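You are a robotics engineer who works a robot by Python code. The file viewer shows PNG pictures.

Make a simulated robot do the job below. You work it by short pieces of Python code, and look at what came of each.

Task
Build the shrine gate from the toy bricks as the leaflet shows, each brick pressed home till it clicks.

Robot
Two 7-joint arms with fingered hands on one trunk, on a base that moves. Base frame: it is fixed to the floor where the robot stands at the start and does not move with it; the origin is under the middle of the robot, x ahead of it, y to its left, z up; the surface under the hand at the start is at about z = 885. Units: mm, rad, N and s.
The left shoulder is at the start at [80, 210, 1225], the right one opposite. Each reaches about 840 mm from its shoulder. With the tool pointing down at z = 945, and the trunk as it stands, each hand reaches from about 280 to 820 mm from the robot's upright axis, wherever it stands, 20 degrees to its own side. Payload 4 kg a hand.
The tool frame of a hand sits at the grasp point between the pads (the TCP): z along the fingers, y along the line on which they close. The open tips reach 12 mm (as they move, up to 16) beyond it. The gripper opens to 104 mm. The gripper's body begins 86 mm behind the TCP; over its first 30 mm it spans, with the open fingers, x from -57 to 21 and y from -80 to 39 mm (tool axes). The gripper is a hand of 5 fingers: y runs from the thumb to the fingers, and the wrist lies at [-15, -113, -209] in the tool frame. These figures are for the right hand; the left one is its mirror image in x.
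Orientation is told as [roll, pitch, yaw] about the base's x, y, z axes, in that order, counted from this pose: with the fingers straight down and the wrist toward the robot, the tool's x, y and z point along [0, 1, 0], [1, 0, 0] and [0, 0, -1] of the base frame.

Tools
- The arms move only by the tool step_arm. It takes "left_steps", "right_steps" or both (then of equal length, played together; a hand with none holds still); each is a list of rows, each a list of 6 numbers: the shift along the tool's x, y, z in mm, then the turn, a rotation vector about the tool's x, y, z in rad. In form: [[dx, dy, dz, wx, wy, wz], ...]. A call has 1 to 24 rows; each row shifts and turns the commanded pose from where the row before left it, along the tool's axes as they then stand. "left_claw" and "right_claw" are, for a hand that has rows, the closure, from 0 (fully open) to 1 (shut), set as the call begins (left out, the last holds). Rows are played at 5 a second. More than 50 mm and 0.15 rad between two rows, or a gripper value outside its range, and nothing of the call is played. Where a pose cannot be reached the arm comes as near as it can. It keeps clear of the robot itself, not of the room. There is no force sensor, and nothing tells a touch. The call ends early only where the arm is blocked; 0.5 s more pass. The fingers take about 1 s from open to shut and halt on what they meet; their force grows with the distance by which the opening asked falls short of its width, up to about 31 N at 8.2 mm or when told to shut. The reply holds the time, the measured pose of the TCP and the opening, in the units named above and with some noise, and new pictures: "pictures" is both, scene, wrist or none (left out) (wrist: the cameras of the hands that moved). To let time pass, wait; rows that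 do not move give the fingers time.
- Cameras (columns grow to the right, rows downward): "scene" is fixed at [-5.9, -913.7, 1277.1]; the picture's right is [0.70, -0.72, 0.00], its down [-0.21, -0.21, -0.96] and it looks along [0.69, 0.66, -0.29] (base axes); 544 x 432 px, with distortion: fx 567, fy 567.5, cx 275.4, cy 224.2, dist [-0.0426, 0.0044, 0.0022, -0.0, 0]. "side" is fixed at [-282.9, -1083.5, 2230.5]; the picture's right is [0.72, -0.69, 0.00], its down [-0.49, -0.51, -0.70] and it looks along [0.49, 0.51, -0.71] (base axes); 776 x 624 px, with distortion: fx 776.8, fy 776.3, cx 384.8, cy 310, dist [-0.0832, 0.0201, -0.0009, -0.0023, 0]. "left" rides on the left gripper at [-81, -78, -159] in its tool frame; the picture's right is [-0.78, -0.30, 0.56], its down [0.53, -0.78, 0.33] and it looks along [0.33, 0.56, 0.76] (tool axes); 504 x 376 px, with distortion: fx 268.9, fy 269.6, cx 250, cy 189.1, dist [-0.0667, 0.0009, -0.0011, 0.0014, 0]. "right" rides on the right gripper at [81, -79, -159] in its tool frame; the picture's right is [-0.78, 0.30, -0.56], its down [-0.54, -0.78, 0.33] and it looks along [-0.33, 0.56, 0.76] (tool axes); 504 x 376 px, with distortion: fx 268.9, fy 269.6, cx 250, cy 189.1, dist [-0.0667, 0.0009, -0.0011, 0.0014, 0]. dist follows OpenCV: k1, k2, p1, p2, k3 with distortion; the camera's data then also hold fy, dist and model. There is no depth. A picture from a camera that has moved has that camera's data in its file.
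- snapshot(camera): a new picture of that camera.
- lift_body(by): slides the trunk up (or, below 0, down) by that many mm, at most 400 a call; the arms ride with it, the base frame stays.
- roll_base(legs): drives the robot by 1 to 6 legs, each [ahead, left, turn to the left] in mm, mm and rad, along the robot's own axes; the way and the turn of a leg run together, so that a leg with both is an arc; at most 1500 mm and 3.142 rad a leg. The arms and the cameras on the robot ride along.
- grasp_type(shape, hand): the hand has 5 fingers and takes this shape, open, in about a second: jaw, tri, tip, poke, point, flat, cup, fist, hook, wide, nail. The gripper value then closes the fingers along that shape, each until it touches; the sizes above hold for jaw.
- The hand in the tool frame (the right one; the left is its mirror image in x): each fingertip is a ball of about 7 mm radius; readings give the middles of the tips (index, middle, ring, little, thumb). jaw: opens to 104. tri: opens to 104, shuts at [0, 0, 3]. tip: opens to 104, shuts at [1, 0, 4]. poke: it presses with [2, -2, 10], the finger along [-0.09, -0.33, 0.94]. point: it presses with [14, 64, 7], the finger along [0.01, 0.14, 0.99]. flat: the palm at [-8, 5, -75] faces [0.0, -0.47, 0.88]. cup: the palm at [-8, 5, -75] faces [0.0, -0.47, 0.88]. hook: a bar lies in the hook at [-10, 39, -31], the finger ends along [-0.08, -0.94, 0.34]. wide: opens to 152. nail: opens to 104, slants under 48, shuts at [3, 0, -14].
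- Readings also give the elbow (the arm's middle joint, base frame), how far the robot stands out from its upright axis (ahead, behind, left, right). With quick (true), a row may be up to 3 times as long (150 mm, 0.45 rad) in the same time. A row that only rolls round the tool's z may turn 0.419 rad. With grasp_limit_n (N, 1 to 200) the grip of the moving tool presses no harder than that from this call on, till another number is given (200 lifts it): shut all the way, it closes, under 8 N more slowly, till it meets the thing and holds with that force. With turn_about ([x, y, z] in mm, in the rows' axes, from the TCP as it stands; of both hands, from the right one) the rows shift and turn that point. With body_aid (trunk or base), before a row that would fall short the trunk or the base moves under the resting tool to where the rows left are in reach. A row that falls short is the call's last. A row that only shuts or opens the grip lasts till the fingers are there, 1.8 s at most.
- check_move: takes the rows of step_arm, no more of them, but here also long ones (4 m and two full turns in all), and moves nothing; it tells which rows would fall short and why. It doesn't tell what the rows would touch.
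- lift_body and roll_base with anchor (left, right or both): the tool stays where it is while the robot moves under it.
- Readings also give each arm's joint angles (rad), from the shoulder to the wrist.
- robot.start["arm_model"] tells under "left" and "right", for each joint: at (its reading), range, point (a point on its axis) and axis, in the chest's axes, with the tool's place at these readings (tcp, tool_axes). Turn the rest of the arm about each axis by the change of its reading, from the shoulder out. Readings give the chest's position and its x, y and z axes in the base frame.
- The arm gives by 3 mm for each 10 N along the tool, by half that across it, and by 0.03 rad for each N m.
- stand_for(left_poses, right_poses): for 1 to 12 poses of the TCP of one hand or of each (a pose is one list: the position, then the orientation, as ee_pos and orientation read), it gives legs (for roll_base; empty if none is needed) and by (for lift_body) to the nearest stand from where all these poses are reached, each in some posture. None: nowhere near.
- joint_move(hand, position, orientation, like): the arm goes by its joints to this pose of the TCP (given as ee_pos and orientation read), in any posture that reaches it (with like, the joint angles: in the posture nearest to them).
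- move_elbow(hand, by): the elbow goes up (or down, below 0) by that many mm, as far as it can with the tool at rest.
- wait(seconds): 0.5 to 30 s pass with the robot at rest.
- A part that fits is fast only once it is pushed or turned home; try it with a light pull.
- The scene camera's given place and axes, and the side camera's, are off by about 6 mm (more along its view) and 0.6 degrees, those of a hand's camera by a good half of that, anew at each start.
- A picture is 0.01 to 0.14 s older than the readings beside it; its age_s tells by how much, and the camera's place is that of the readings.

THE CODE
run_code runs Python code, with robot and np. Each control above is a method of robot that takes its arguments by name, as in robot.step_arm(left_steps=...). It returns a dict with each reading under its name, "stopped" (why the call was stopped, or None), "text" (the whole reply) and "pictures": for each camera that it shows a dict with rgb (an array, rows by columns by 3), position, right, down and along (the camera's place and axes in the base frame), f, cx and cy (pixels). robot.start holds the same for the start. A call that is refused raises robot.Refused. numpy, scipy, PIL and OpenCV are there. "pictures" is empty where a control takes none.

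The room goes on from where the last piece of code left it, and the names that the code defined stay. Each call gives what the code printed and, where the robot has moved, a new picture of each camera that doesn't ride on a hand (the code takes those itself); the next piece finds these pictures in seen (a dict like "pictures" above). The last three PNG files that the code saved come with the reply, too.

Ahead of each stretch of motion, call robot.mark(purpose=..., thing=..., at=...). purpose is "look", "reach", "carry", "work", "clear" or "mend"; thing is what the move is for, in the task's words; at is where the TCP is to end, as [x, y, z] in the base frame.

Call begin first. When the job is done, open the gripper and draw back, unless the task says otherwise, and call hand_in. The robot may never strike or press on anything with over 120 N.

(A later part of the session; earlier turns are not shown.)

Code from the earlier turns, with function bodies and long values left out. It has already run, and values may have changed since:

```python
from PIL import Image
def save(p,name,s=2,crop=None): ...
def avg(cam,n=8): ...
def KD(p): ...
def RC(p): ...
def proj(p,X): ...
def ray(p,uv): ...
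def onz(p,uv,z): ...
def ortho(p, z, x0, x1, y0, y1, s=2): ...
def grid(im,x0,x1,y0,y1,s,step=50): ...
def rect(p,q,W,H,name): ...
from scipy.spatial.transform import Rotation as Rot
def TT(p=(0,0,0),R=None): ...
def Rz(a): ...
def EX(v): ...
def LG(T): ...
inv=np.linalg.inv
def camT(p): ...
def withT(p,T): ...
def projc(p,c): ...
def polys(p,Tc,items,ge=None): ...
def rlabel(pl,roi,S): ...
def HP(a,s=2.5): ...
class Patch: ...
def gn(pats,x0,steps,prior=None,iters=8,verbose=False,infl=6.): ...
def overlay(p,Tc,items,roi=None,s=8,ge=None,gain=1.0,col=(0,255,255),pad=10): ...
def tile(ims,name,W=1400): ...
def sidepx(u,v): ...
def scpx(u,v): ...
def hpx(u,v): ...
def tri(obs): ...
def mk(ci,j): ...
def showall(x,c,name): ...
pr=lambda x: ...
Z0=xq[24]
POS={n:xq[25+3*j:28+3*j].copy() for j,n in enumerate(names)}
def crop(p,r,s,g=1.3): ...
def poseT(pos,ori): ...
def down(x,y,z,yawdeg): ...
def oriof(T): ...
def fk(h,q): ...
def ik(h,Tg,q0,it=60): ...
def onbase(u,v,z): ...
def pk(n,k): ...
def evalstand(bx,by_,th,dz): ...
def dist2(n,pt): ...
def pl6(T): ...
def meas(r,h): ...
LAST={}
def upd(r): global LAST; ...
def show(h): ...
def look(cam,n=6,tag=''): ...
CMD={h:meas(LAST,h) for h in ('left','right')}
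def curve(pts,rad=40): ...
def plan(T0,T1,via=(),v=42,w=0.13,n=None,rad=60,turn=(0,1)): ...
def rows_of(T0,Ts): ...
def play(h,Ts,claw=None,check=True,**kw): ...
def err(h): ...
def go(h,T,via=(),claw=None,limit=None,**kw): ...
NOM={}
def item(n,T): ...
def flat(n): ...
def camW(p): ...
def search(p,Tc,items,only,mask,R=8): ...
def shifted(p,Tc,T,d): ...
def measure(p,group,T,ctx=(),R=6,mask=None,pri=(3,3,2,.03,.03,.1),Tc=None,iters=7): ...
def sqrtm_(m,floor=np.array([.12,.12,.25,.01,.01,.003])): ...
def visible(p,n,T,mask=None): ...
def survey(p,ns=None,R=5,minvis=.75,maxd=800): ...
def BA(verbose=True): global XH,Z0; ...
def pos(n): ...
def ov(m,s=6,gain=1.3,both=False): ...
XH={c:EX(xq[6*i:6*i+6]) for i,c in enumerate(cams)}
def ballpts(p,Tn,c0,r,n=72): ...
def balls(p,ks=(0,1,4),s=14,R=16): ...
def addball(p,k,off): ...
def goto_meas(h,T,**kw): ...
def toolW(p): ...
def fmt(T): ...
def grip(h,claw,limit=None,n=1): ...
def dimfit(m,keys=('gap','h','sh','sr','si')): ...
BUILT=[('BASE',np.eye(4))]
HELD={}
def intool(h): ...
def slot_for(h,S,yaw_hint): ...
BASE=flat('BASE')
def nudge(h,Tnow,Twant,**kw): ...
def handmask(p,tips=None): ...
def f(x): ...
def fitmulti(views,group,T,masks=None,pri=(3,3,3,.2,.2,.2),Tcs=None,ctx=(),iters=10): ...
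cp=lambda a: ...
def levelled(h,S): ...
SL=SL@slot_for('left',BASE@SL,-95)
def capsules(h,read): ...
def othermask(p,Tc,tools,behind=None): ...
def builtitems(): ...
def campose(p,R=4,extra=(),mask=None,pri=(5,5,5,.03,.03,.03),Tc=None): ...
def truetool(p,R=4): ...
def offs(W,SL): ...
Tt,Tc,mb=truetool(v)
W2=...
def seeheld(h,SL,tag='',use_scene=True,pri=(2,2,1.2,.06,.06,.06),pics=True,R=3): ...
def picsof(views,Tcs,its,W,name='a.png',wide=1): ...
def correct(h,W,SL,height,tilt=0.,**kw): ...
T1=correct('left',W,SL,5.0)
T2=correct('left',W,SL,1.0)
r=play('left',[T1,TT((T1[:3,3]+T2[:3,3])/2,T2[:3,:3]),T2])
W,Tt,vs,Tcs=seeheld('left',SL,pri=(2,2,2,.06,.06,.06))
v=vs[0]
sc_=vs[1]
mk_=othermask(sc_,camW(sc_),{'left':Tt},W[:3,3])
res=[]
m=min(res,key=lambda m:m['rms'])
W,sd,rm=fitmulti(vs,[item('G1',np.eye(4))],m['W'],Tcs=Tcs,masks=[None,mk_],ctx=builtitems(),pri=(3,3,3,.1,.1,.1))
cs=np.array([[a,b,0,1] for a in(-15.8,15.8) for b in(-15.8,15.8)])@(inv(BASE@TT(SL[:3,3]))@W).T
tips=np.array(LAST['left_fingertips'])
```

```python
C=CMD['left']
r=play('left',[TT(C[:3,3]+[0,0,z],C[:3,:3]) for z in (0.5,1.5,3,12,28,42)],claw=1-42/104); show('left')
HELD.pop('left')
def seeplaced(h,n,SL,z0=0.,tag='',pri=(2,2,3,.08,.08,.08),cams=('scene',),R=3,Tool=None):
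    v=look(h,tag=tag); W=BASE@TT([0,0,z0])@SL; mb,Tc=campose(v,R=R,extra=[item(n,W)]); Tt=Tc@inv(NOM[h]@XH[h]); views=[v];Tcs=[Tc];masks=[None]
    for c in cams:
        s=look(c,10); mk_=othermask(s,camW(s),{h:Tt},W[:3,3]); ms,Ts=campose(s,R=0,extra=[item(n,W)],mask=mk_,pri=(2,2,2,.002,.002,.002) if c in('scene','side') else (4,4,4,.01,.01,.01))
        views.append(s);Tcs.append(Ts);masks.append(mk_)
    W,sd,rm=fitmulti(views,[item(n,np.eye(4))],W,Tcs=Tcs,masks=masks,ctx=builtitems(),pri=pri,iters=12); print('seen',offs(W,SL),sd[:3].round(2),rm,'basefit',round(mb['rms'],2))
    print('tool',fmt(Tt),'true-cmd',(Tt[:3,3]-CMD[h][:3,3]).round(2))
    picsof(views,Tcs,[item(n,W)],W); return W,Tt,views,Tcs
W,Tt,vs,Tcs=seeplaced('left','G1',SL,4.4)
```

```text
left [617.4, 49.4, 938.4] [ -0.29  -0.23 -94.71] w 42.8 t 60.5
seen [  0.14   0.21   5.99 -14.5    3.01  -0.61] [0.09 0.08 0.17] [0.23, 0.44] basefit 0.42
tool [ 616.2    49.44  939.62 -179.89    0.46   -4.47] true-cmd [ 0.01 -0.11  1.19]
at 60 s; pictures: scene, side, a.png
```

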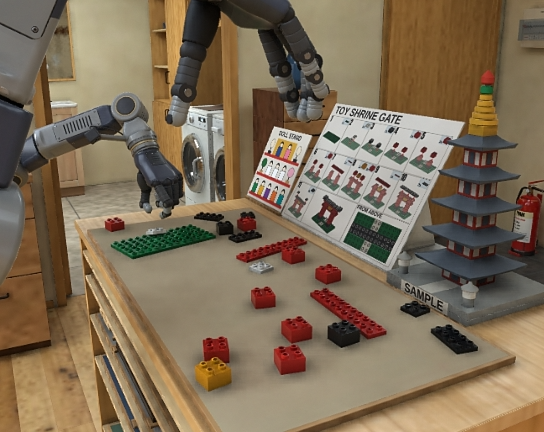

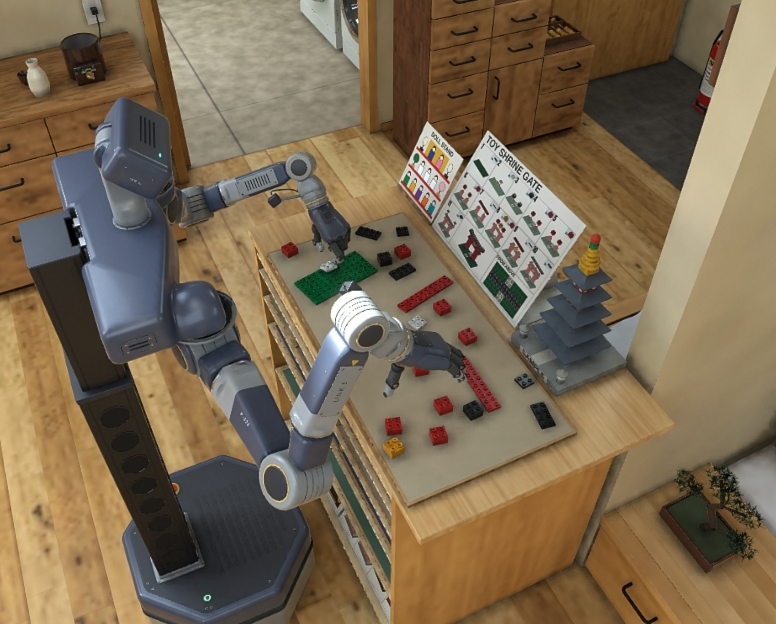

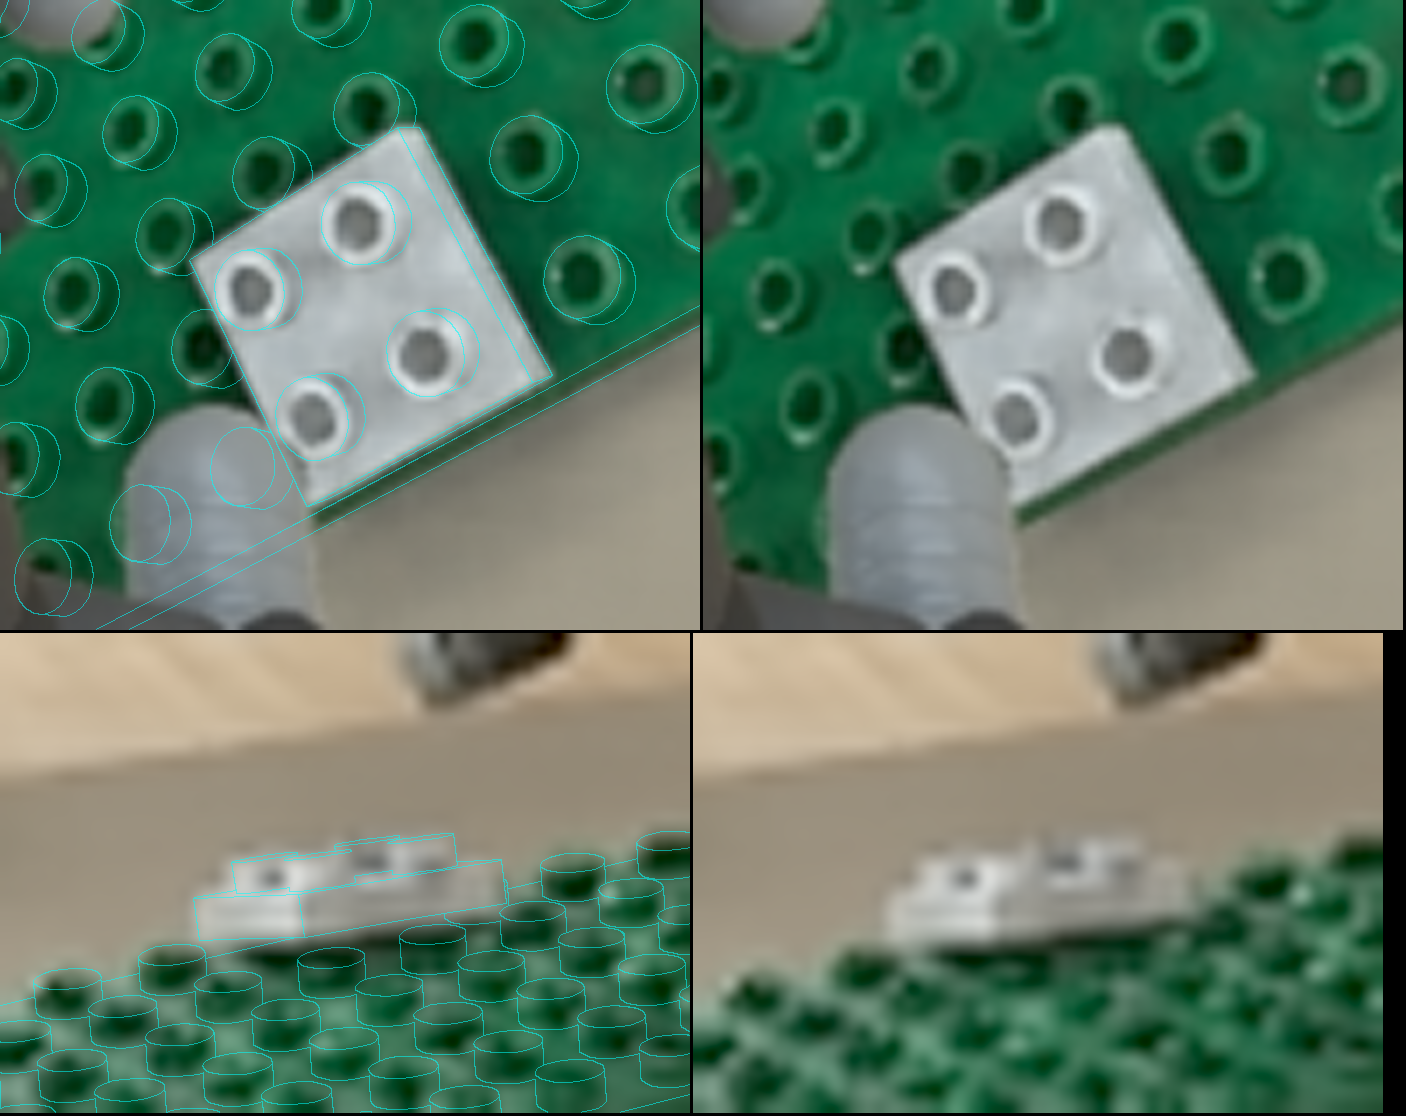

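```python
ctr=(BASE@SL)[:3,3]
robot.mark(purpose='work',thing='grey 2x2 plate (step 2)',at=[round(ctr[0],1),round(ctr[1],1),922])
r=upd(robot.grasp_type(shape='tri',hand='left'))
C=CMD['left']; off=Tt[:3,3]-C[:3,3]; p0=ctr-off
Ts=[TT([*(C[:2,3]*(1-f)+p0[:2]*f),z],C[:3,:3]) for f,z in [(.3,941),(.6,942),(.9,942),(1,941),(1,939),(1,936)]]
r=play('left',Ts,claw=1-3/102,grasp_limit_n=200); show('left'); print(r['left_fingertips'])
r=play('left',[TT([*p0[:2],z],C[:3,:3]) for z in (932,928,925,922,920)]); show('left'); print(r['left_fingertips'],err('left'))
W,Tt,vs,Tcs=seeplaced('left','G1',SL,2.0)
```

```text
left [615.0, 52.9, 936.8] [ -0.29  -0.23 -94.71] w 50.5 t 63.1
[[-8.0, 29.4, 4.0], [8.9, 33.0, 3.8], [24.7, -7.1, -57.0], [36.2, -7.6, -62.3], [-0.6, -33.1, 3.3]]
left [614.4, 51.7, 923.1] [ -0.17  -0.34 -94.71] w 15.3 t 64.6
[[-8.8, 14.3, 3.7], [9.0, 13.4, 4.7], [24.7, -7.1, -57.0], [36.2, -7.6, -62.3], [-0.3, -15.7, 2.2]] [-0.08 -0.34  3.1  -0.28  0.21 -0.13]
seen [ 0.44 -0.37  2.86 -1.29  1.55 -0.62] [0.12 0.19 0.27] [0.34, 0.5] basefit 0.42
tool [ 613.44   49.82  922.64 -179.86    0.59   -4.26] true-cmd [-1.04 -2.22  2.64]
at 65 s; pictures: scene, side, a.png
```

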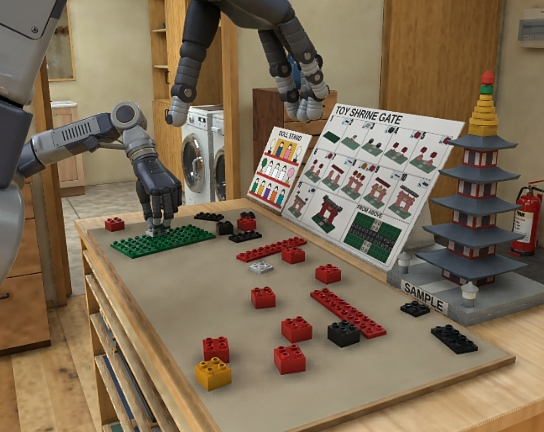

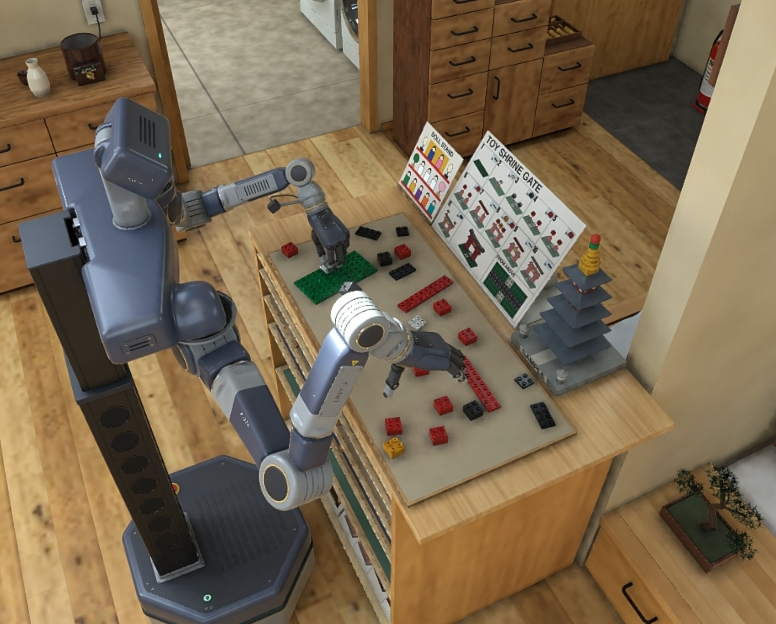

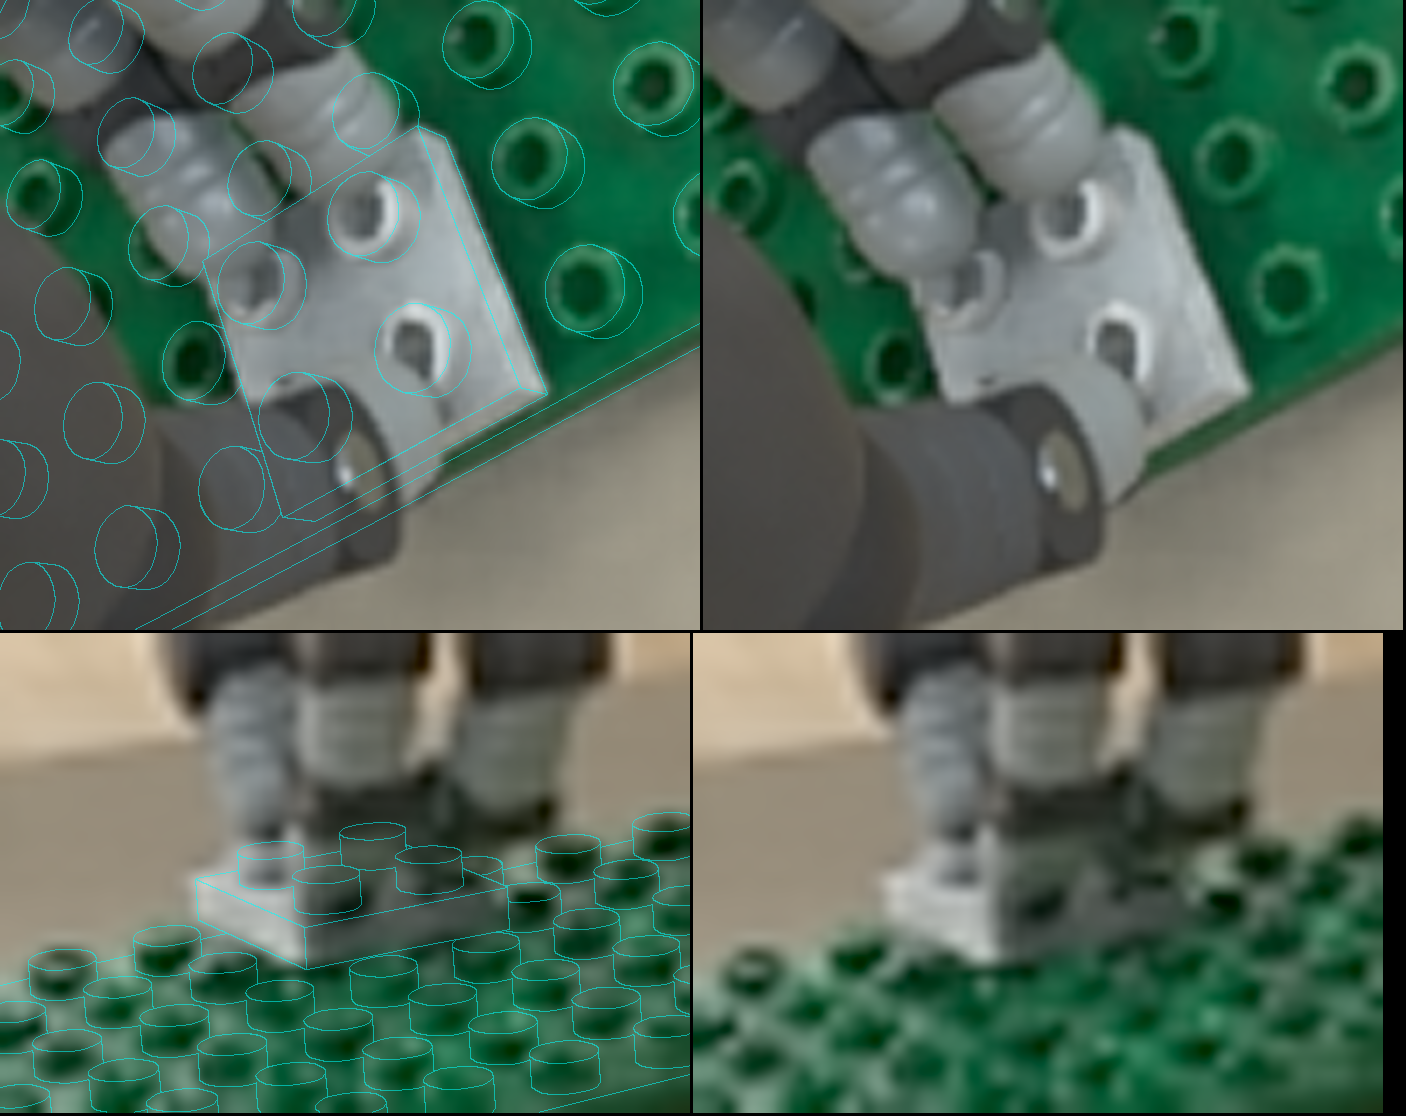

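```python
C=CMD['left']
r=play('left',[TT(C[:3,3]+[0,0,-z],C[:3,:3]) for z in (2,4,6)]); show('left'); print(r['left_fingertips'],err('left'))
W,Tt,vs,Tcs=seeplaced('left','G1',SL,1.0)
print('base seen by scene',fmt(inv(BASE)@camW(vs[1])@inv(Tcs[1])@BASE))
```

```text
left [613.0, 49.7, 919.3] [ -0.06  -0.34 -94.71] w 6.6 t 65.7
[[-8.2, 10.3, 2.9], [9.5, 5.2, 2.2], [25.3, -6.1, -57.8], [37.3, -8.3, -64.9], [-1.0, -5.2, 1.1]] [-1.48 -2.34  5.3  -0.29  0.1  -0.13]
seen [-0.05  0.46  2.37  0.25 -3.86  0.26] [0.15 0.14 0.32] [0.26, 0.55] basefit 0.42
tool [ 612.82   48.2   918.95 -179.94    0.48   -4.29] true-cmd [-1.66 -3.84  4.95]
base seen by scene [ 1.27  2.19 -0.08 -0.03  0.04 -0.08]
at 66 s; pictures: scene, side, a.png
```

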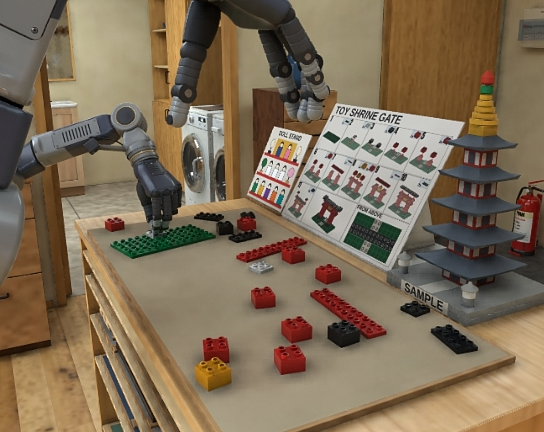

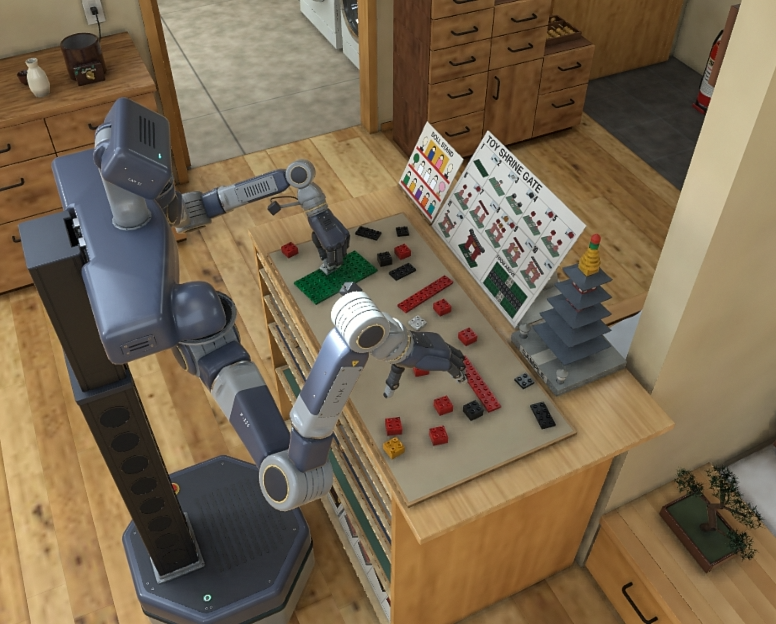

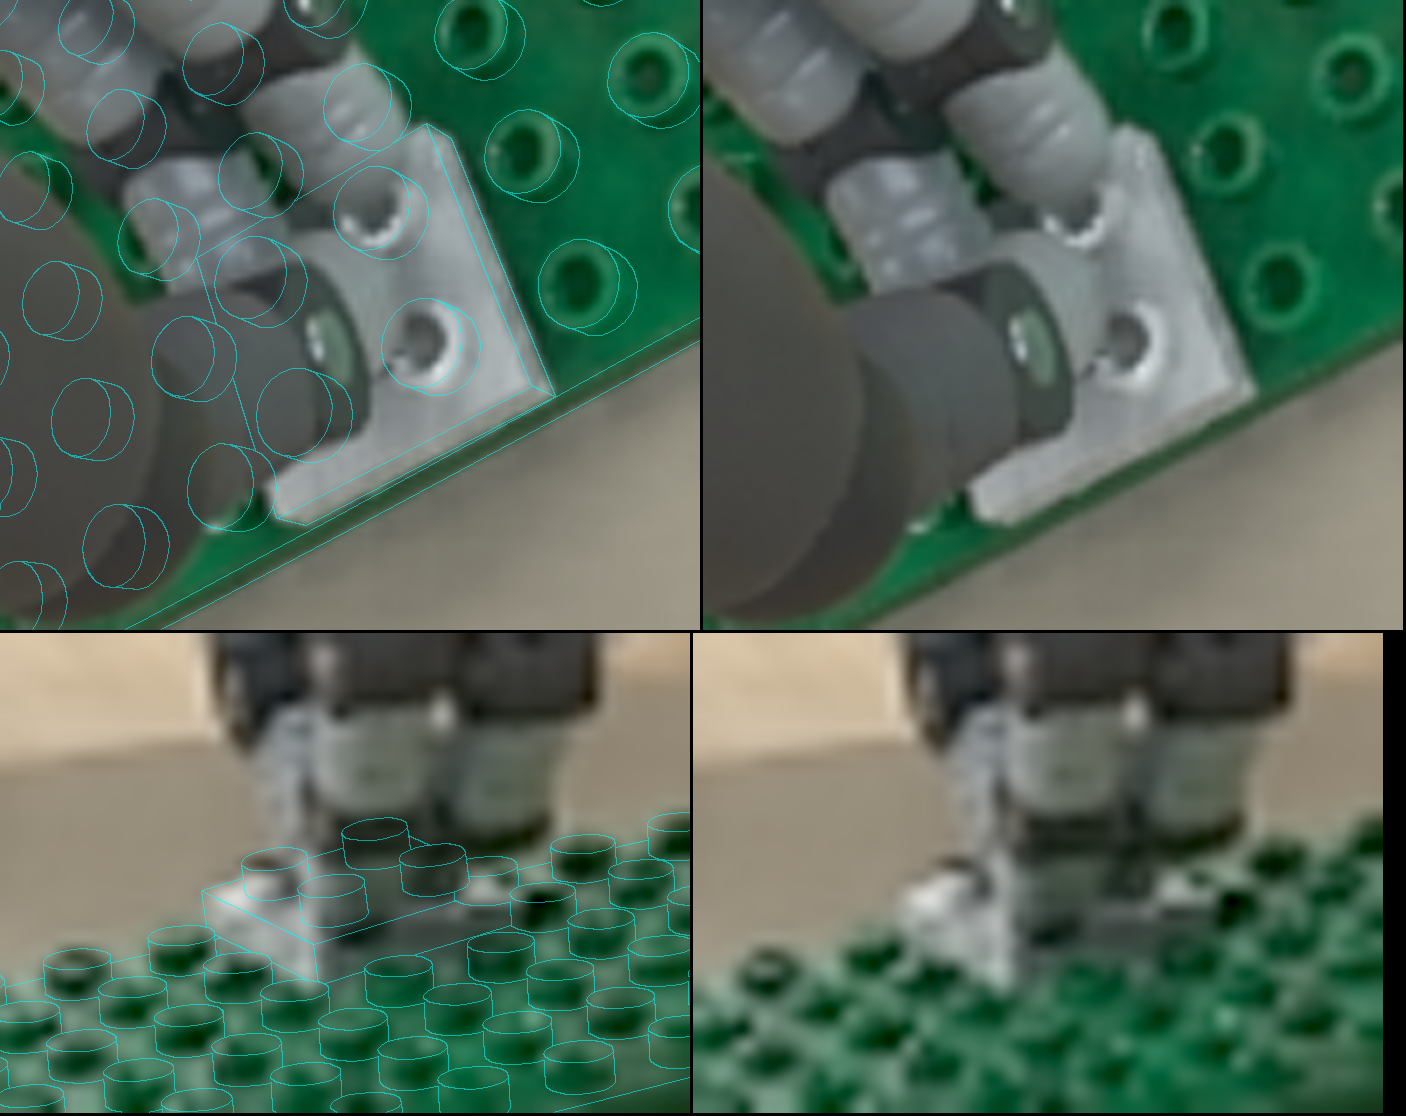

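```python
C=CMD['left']
r=play('left',[TT(C[:3,3]+[z*.15,z*.1,-z],C[:3,:3]) for z in (2.5,5,7)]); show('left'); print(r['left_fingertips'],err('left'))
W,Tt,vs,Tcs=seeplaced('left','G1',SL,0.5)
print('base seen by scene',fmt(inv(BASE)@camW(vs[1])@inv(Tcs[1])@BASE))
```

```text
left [614.3, 51.2, 917.6] [ -0.17  -0.86 -94.65] w 6.1 t 66.8
[[-8.6, 9.5, 2.6], [9.9, 2.3, 0.9], [25.0, -4.8, -63.8], [36.7, -7.1, -66.8], [-2.2, 1.9, -2.0]] [-1.23 -1.54 10.6  -0.8   0.26 -0.08]
seen [ 0.02  0.42  1.43  0.72 -0.66  0.04] [0.13 0.12 0.31] [0.27, 0.5] basefit 0.45
tool [612.69  48.97 916.95 179.86   0.69  -4.37] true-cmd [-2.84 -3.77  9.95]
base seen by scene [ 1.51  2.57 -0.2  -0.02  0.05 -0.08]
at 67 s; pictures: scene, side, a.png
```

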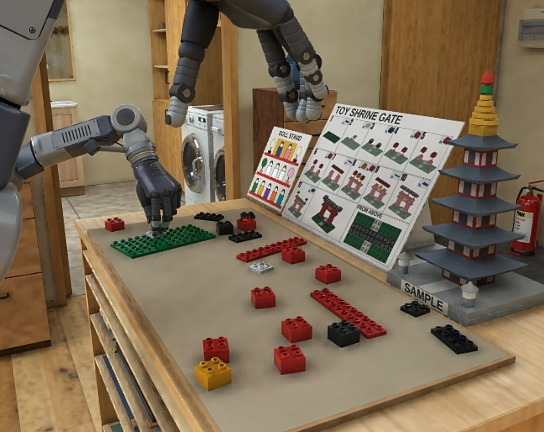

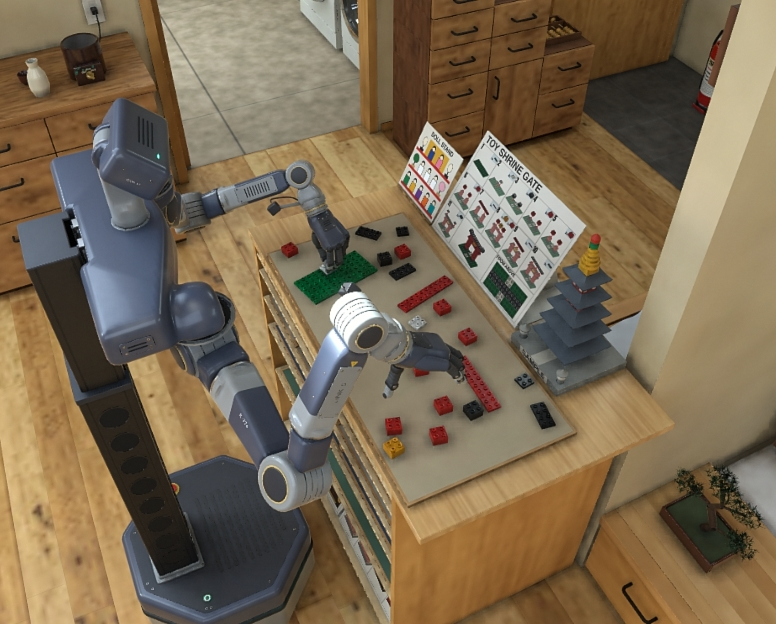

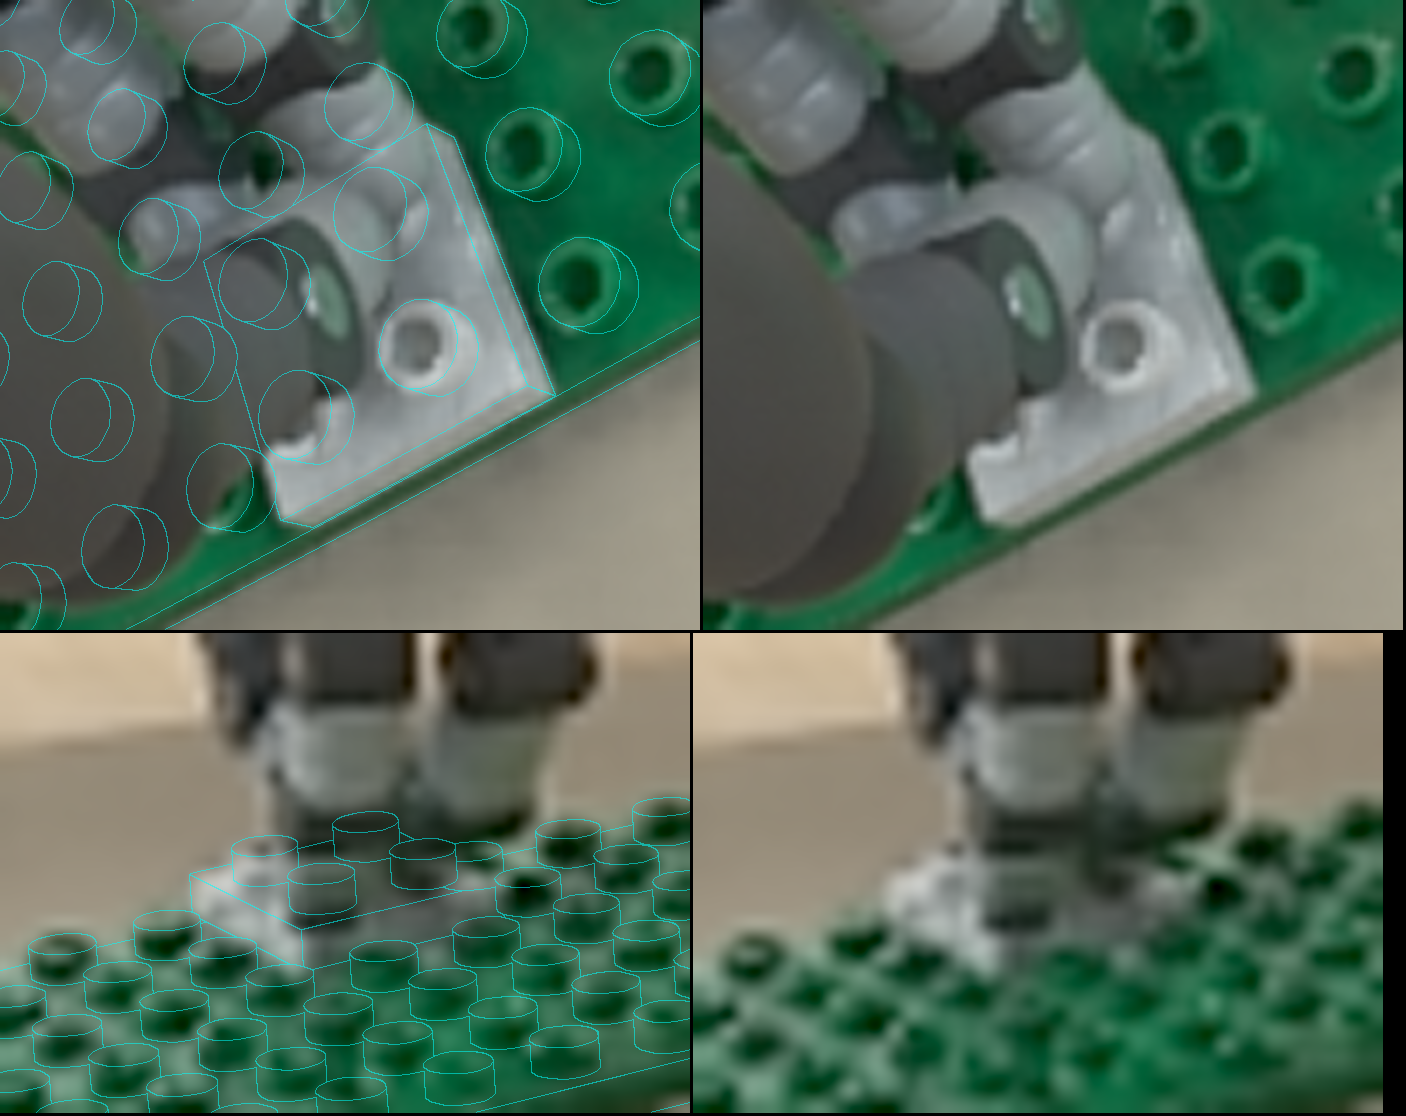

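```python
C=CMD['left']
r=play('left',[TT(C[:3,3]+[0,0,z],C[:3,:3]) for z in (8,18,30,38)]); show('left'); print(r['left_fingertips'],err('left'))
W,Tt,vs,Tcs=seeplaced('left','G1',SL,0.5,cams=('scene','side'))
print('base seen by scene',fmt(inv(BASE)@camW(vs[1])@inv(Tcs[1])@BASE))
for k in range(3):
    W1,sd,rm=fitmulti([vs[k]],[item('G1',np.eye(4))],BASE@SL,Tcs=[Tcs[k]],masks=[othermask(vs[k],Tcs[k],{'left':Tt},W[:3,3])],ctx=builtitems(),pri=(.02,.02,3,.02,.02,.001)); print(vs[k]['cam'],offs(W1,SL),sd[2].round(2),rm)
```

```text
left [615.9, 53.4, 945.9] [ -0.11  -0.23 -94.71] w 2.0 t 68.1
[[-9.1, 8.0, 4.2], [7.7, 7.9, 3.7], [25.2, -7.6, -58.6], [36.0, -8.4, -63.7], [0.3, -9.6, 3.1]] [ 0.37  0.66  0.9  -0.17  0.15 -0.13]
seen [ 1.19  0.9   1.45 -5.17  3.25 -0.91] [0.27 0.28 0.24] [0.91, 0.66, 0.37] basefit 0.93
tool [ 614.68   57.18  947.55 -179.88    1.09   -3.72] true-cmd [-0.85  4.43  2.55]
base seen by scene [-2.06  2.3  -1.65  0.13 -0.03 -0.08]
left [-0.    0.   -3.22  0.01 -0.06 -0.  ] 0.64 [0.89]
scene [ 0.    0.   -0.62  0.19  0.15  0.  ] 0.49 [0.7]
side [ 0.    0.    4.33 -0.48  0.41 -0.  ] 0.55 [0.43]
at 68 s; pictures: scene, side, a.png
```

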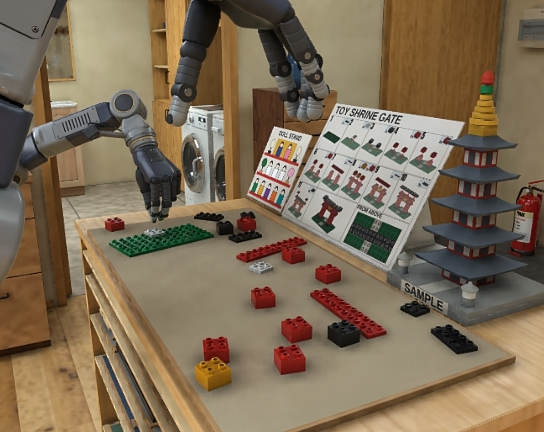

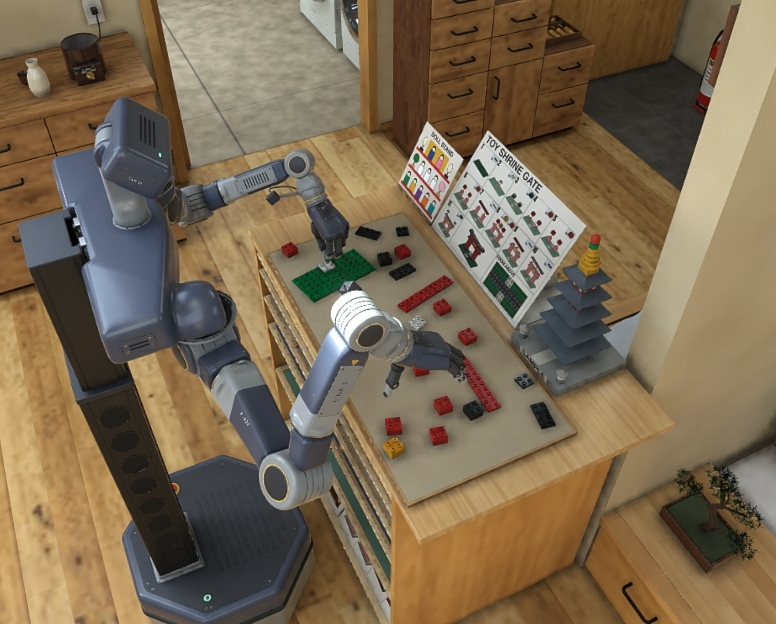

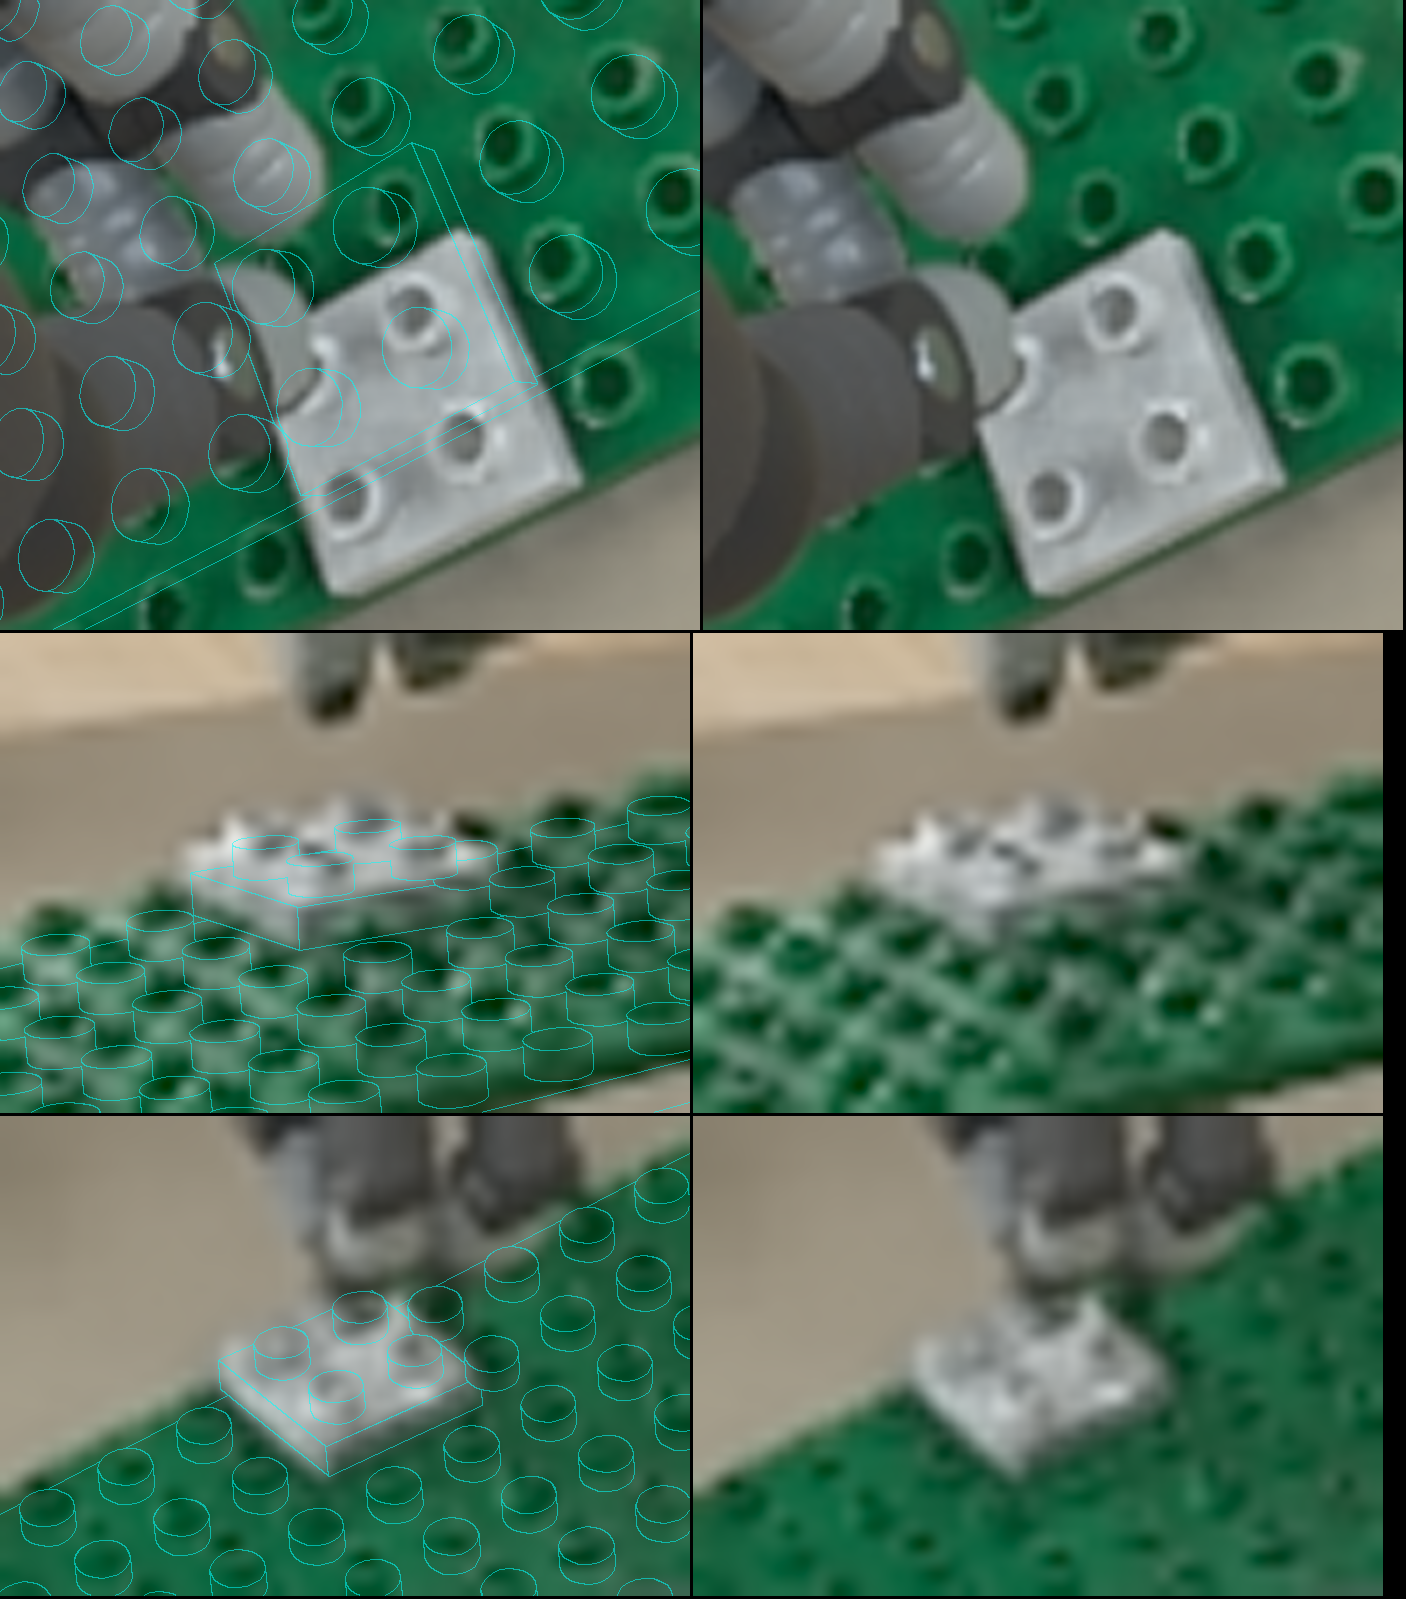

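```python
def flatten(W):
    return TT([W[0,3],W[1,3],Z0],Rz(np.arctan2(W[1,0],W[0,0])))
def findbase(p,R=22,extra=(),group=None,mask=None):
    global BASE
    group=[item(n,L) for n,L in BUILT] if group is None else group
    m=measure(p,group,BASE,ctx=extra,R=R,pri=(8,8,2,.006,.006,.05),iters=12,mask=mask)
    BASE=flatten(m['W']); POS['BASE']=np.r_[BASE[:2,3],np.arctan2(BASE[1,0],BASE[0,0])]; print('BASE',fmt(m['W']),round(m['rms'],2)); return m
m=findbase(vs[0],group=[item('BASE',np.eye(4)),item('G1',TT([0,0,1])@SL)])
def refit(vs,h,n,SL,z0=0.5,pri=(2,2,3,.08,.08,.08)):
    W=BASE@TT([0,0,z0])@SL; mb,Tc=campose(vs[0],R=3,extra=[item(n,W)]); Tt=Tc@inv(NOM[h]@XH[h]); Tcs=[Tc]; masks=[None]
    for s in vs[1:]:
        mk_=othermask(s,camW(s),{h:Tt},W[:3,3]); ms,Ts=campose(s,R=2,extra=[item(n,W)],mask=mk_,pri=(2,2,2,.002,.002,.002)); Tcs.append(Ts); masks.append(mk_)
    W,sd,rm=fitmulti(vs,[item(n,np.eye(4))],W,Tcs=Tcs,masks=masks,ctx=builtitems(),pri=pri,iters=12); print('seen',offs(W,SL),sd[:3].round(2),rm,'basefit',round(mb['rms'],2))
    for k in range(len(vs)):
        W1,sd,rm=fitmulti([vs[k]],[item(n,np.eye(4))],BASE@TT([0,0,z0])@SL,Tcs=[Tcs[k]],masks=[masks[k]],ctx=builtitems(),pri=(.02,.02,3,.02,.02,.001)); print(vs[k]['cam'],offs(W1,SL),sd[2].round(2),rm)
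    picsof(vs,Tcs,[item(n,W)],W); return W,Tt,Tcs
W,Tt,Tcs=refit(vs,'left','G1',SL)
```

```text
BASE [613.56  29.21 895.29  -0.34  -0.22  -5.95] 0.38
seen [ 0.39 -0.18  0.59 -0.78 -1.62  0.16] [0.1  0.08 0.18] [0.28, 0.53, 0.33] basefit 0.39
left [ 0.01  0.01  1.16 -0.81 -0.9  -0.  ] 0.12 [0.28]
scene [ 0.   -0.    0.17  0.09  0.4   0.  ] 0.37 [0.53]
side [ 0.    0.    0.25 -0.06  0.51 -0.  ] 0.46 [0.31]
at 68 s; pictures: a.png
```

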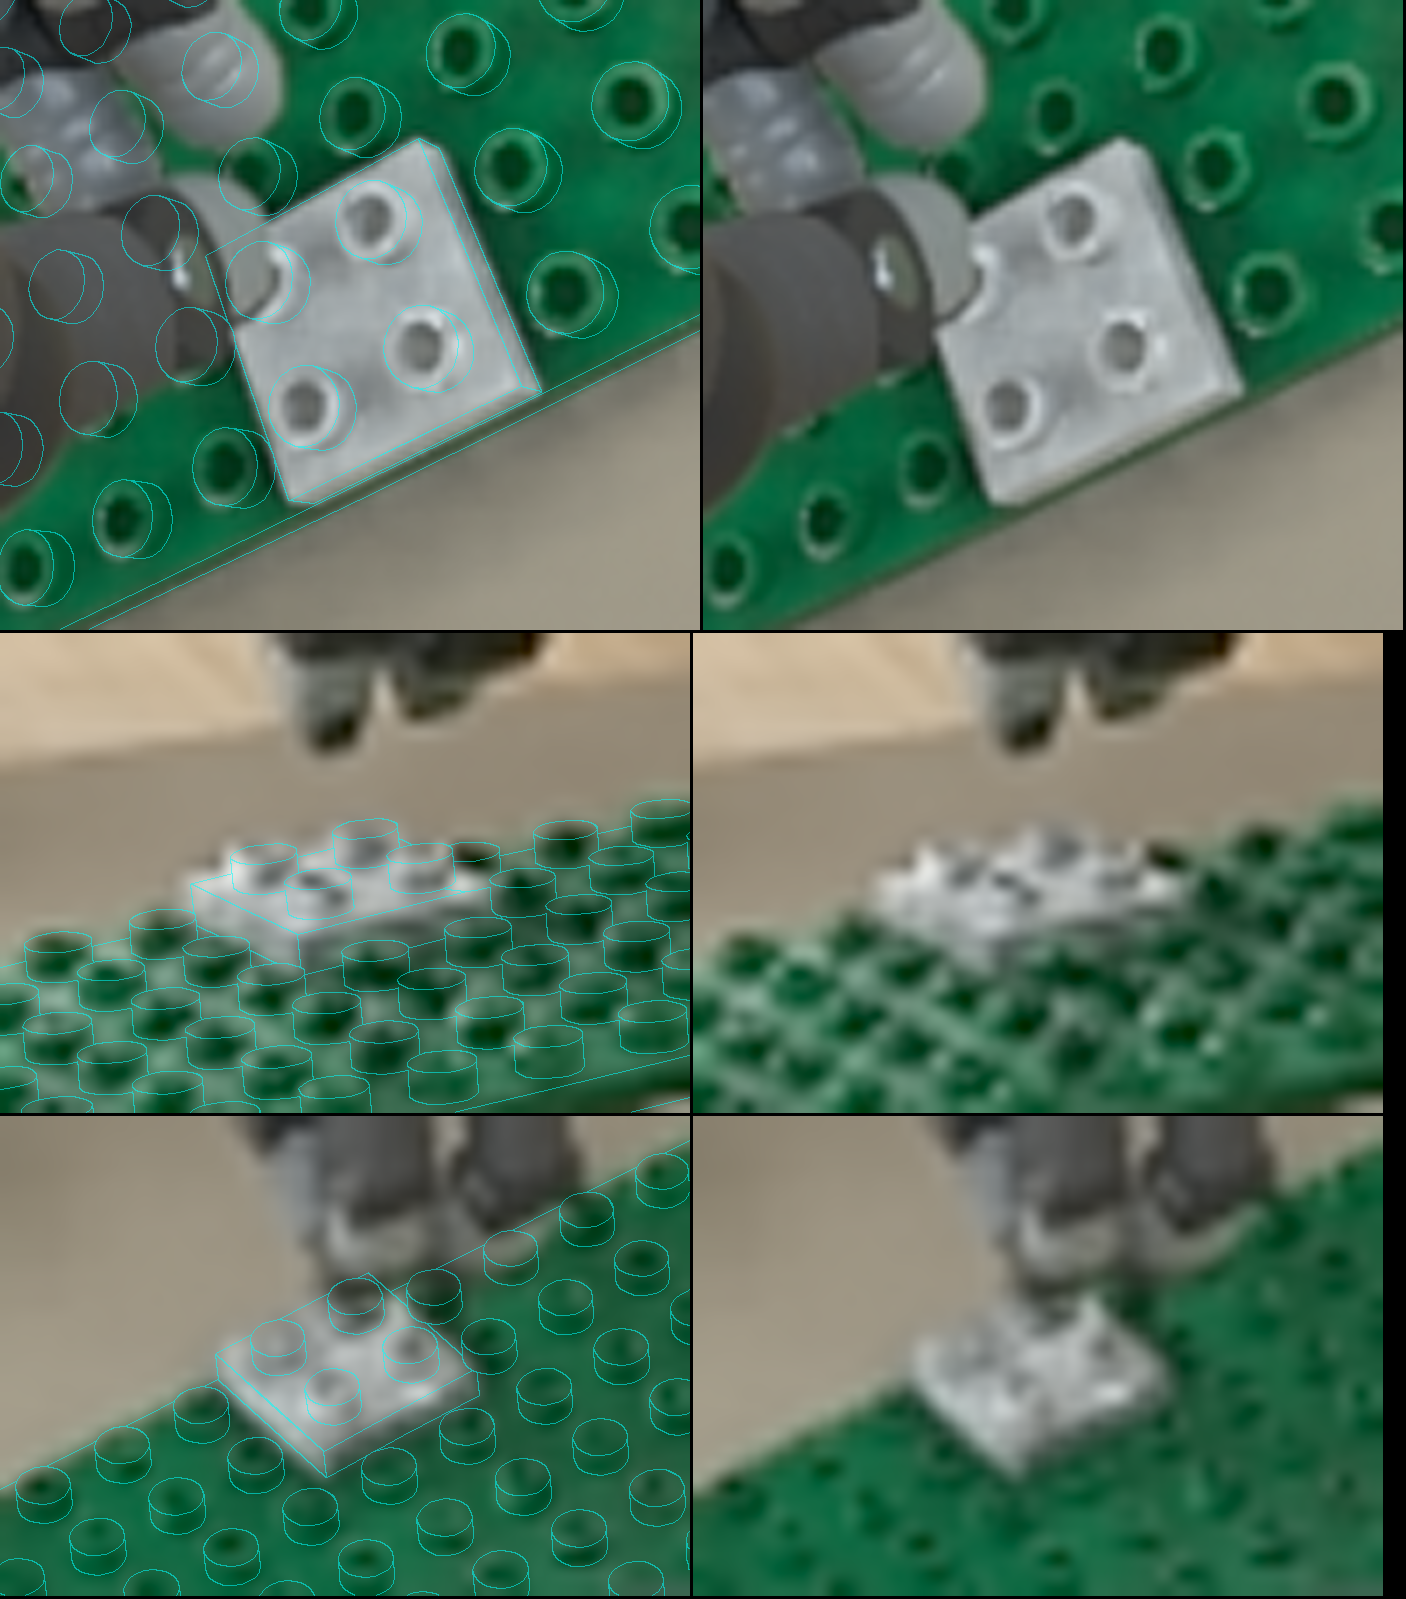

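```python
ctr=(BASE@SL)[:3,3]
r=upd(robot.grasp_type(shape='poke',hand='left')); print(r['left_fingertips'],r['left_grip_width'])
C=CMD['left']; off=Tt[:3,3]-C[:3,3]; print('off',off)
tip=np.array(r['left_fingertips'][0]); p0=ctr-off-C[:3,:3]@[tip[0],tip[1],0]
r=go('left',TT([*p0[:2],926],C[:3,:3]),via=[[*p0[:2],934]],n=3,rad=8)
v=look('left',tag='poke1'); sc_=look('scene',12)
Image.fromarray(crop(v,(150,120,380,330),5)).save('b.png')
W,Tt,Tcs=refit([v,sc_],'left','G1',SL)
print('tip over slot',(inv(BASE@TT(SL[:3,3]))@Tt@[*LAST['left_fingertips'][0],1]).round(1))
```

```text
[[-2.3, 3.9, 4.0], [9.0, -3.1, -45.3], [24.7, -7.2, -49.2], [38.1, -9.5, -55.2], [-11.8, 2.0, -38.7]] 0.2
off [-0.37622992 -0.4274286   0.99782954]
left [620.9, 64.9, 928.6] [ -0.11  -0.23 -94.71] w 0.2 t 70.8
  meas-cmd [ 1.04 -0.27  2.6  -0.17  0.15 -0.13]
seen [ 0.15 -0.04  0.64 -0.52  0.17 -0.01] [0.14 0.14 0.25] [0.32, 0.57] basefit 0.42
left [ 0.    0.    0.83 -0.76  0.43 -0.01] 0.11 [0.33]
scene [ 0.   -0.    0.16  0.08  0.55  0.  ] 0.41 [0.53]
tip over slot [ 1.7  3.9 24.3  1. ]
at 71 s; pictures: scene, side, b.png, a.png
```

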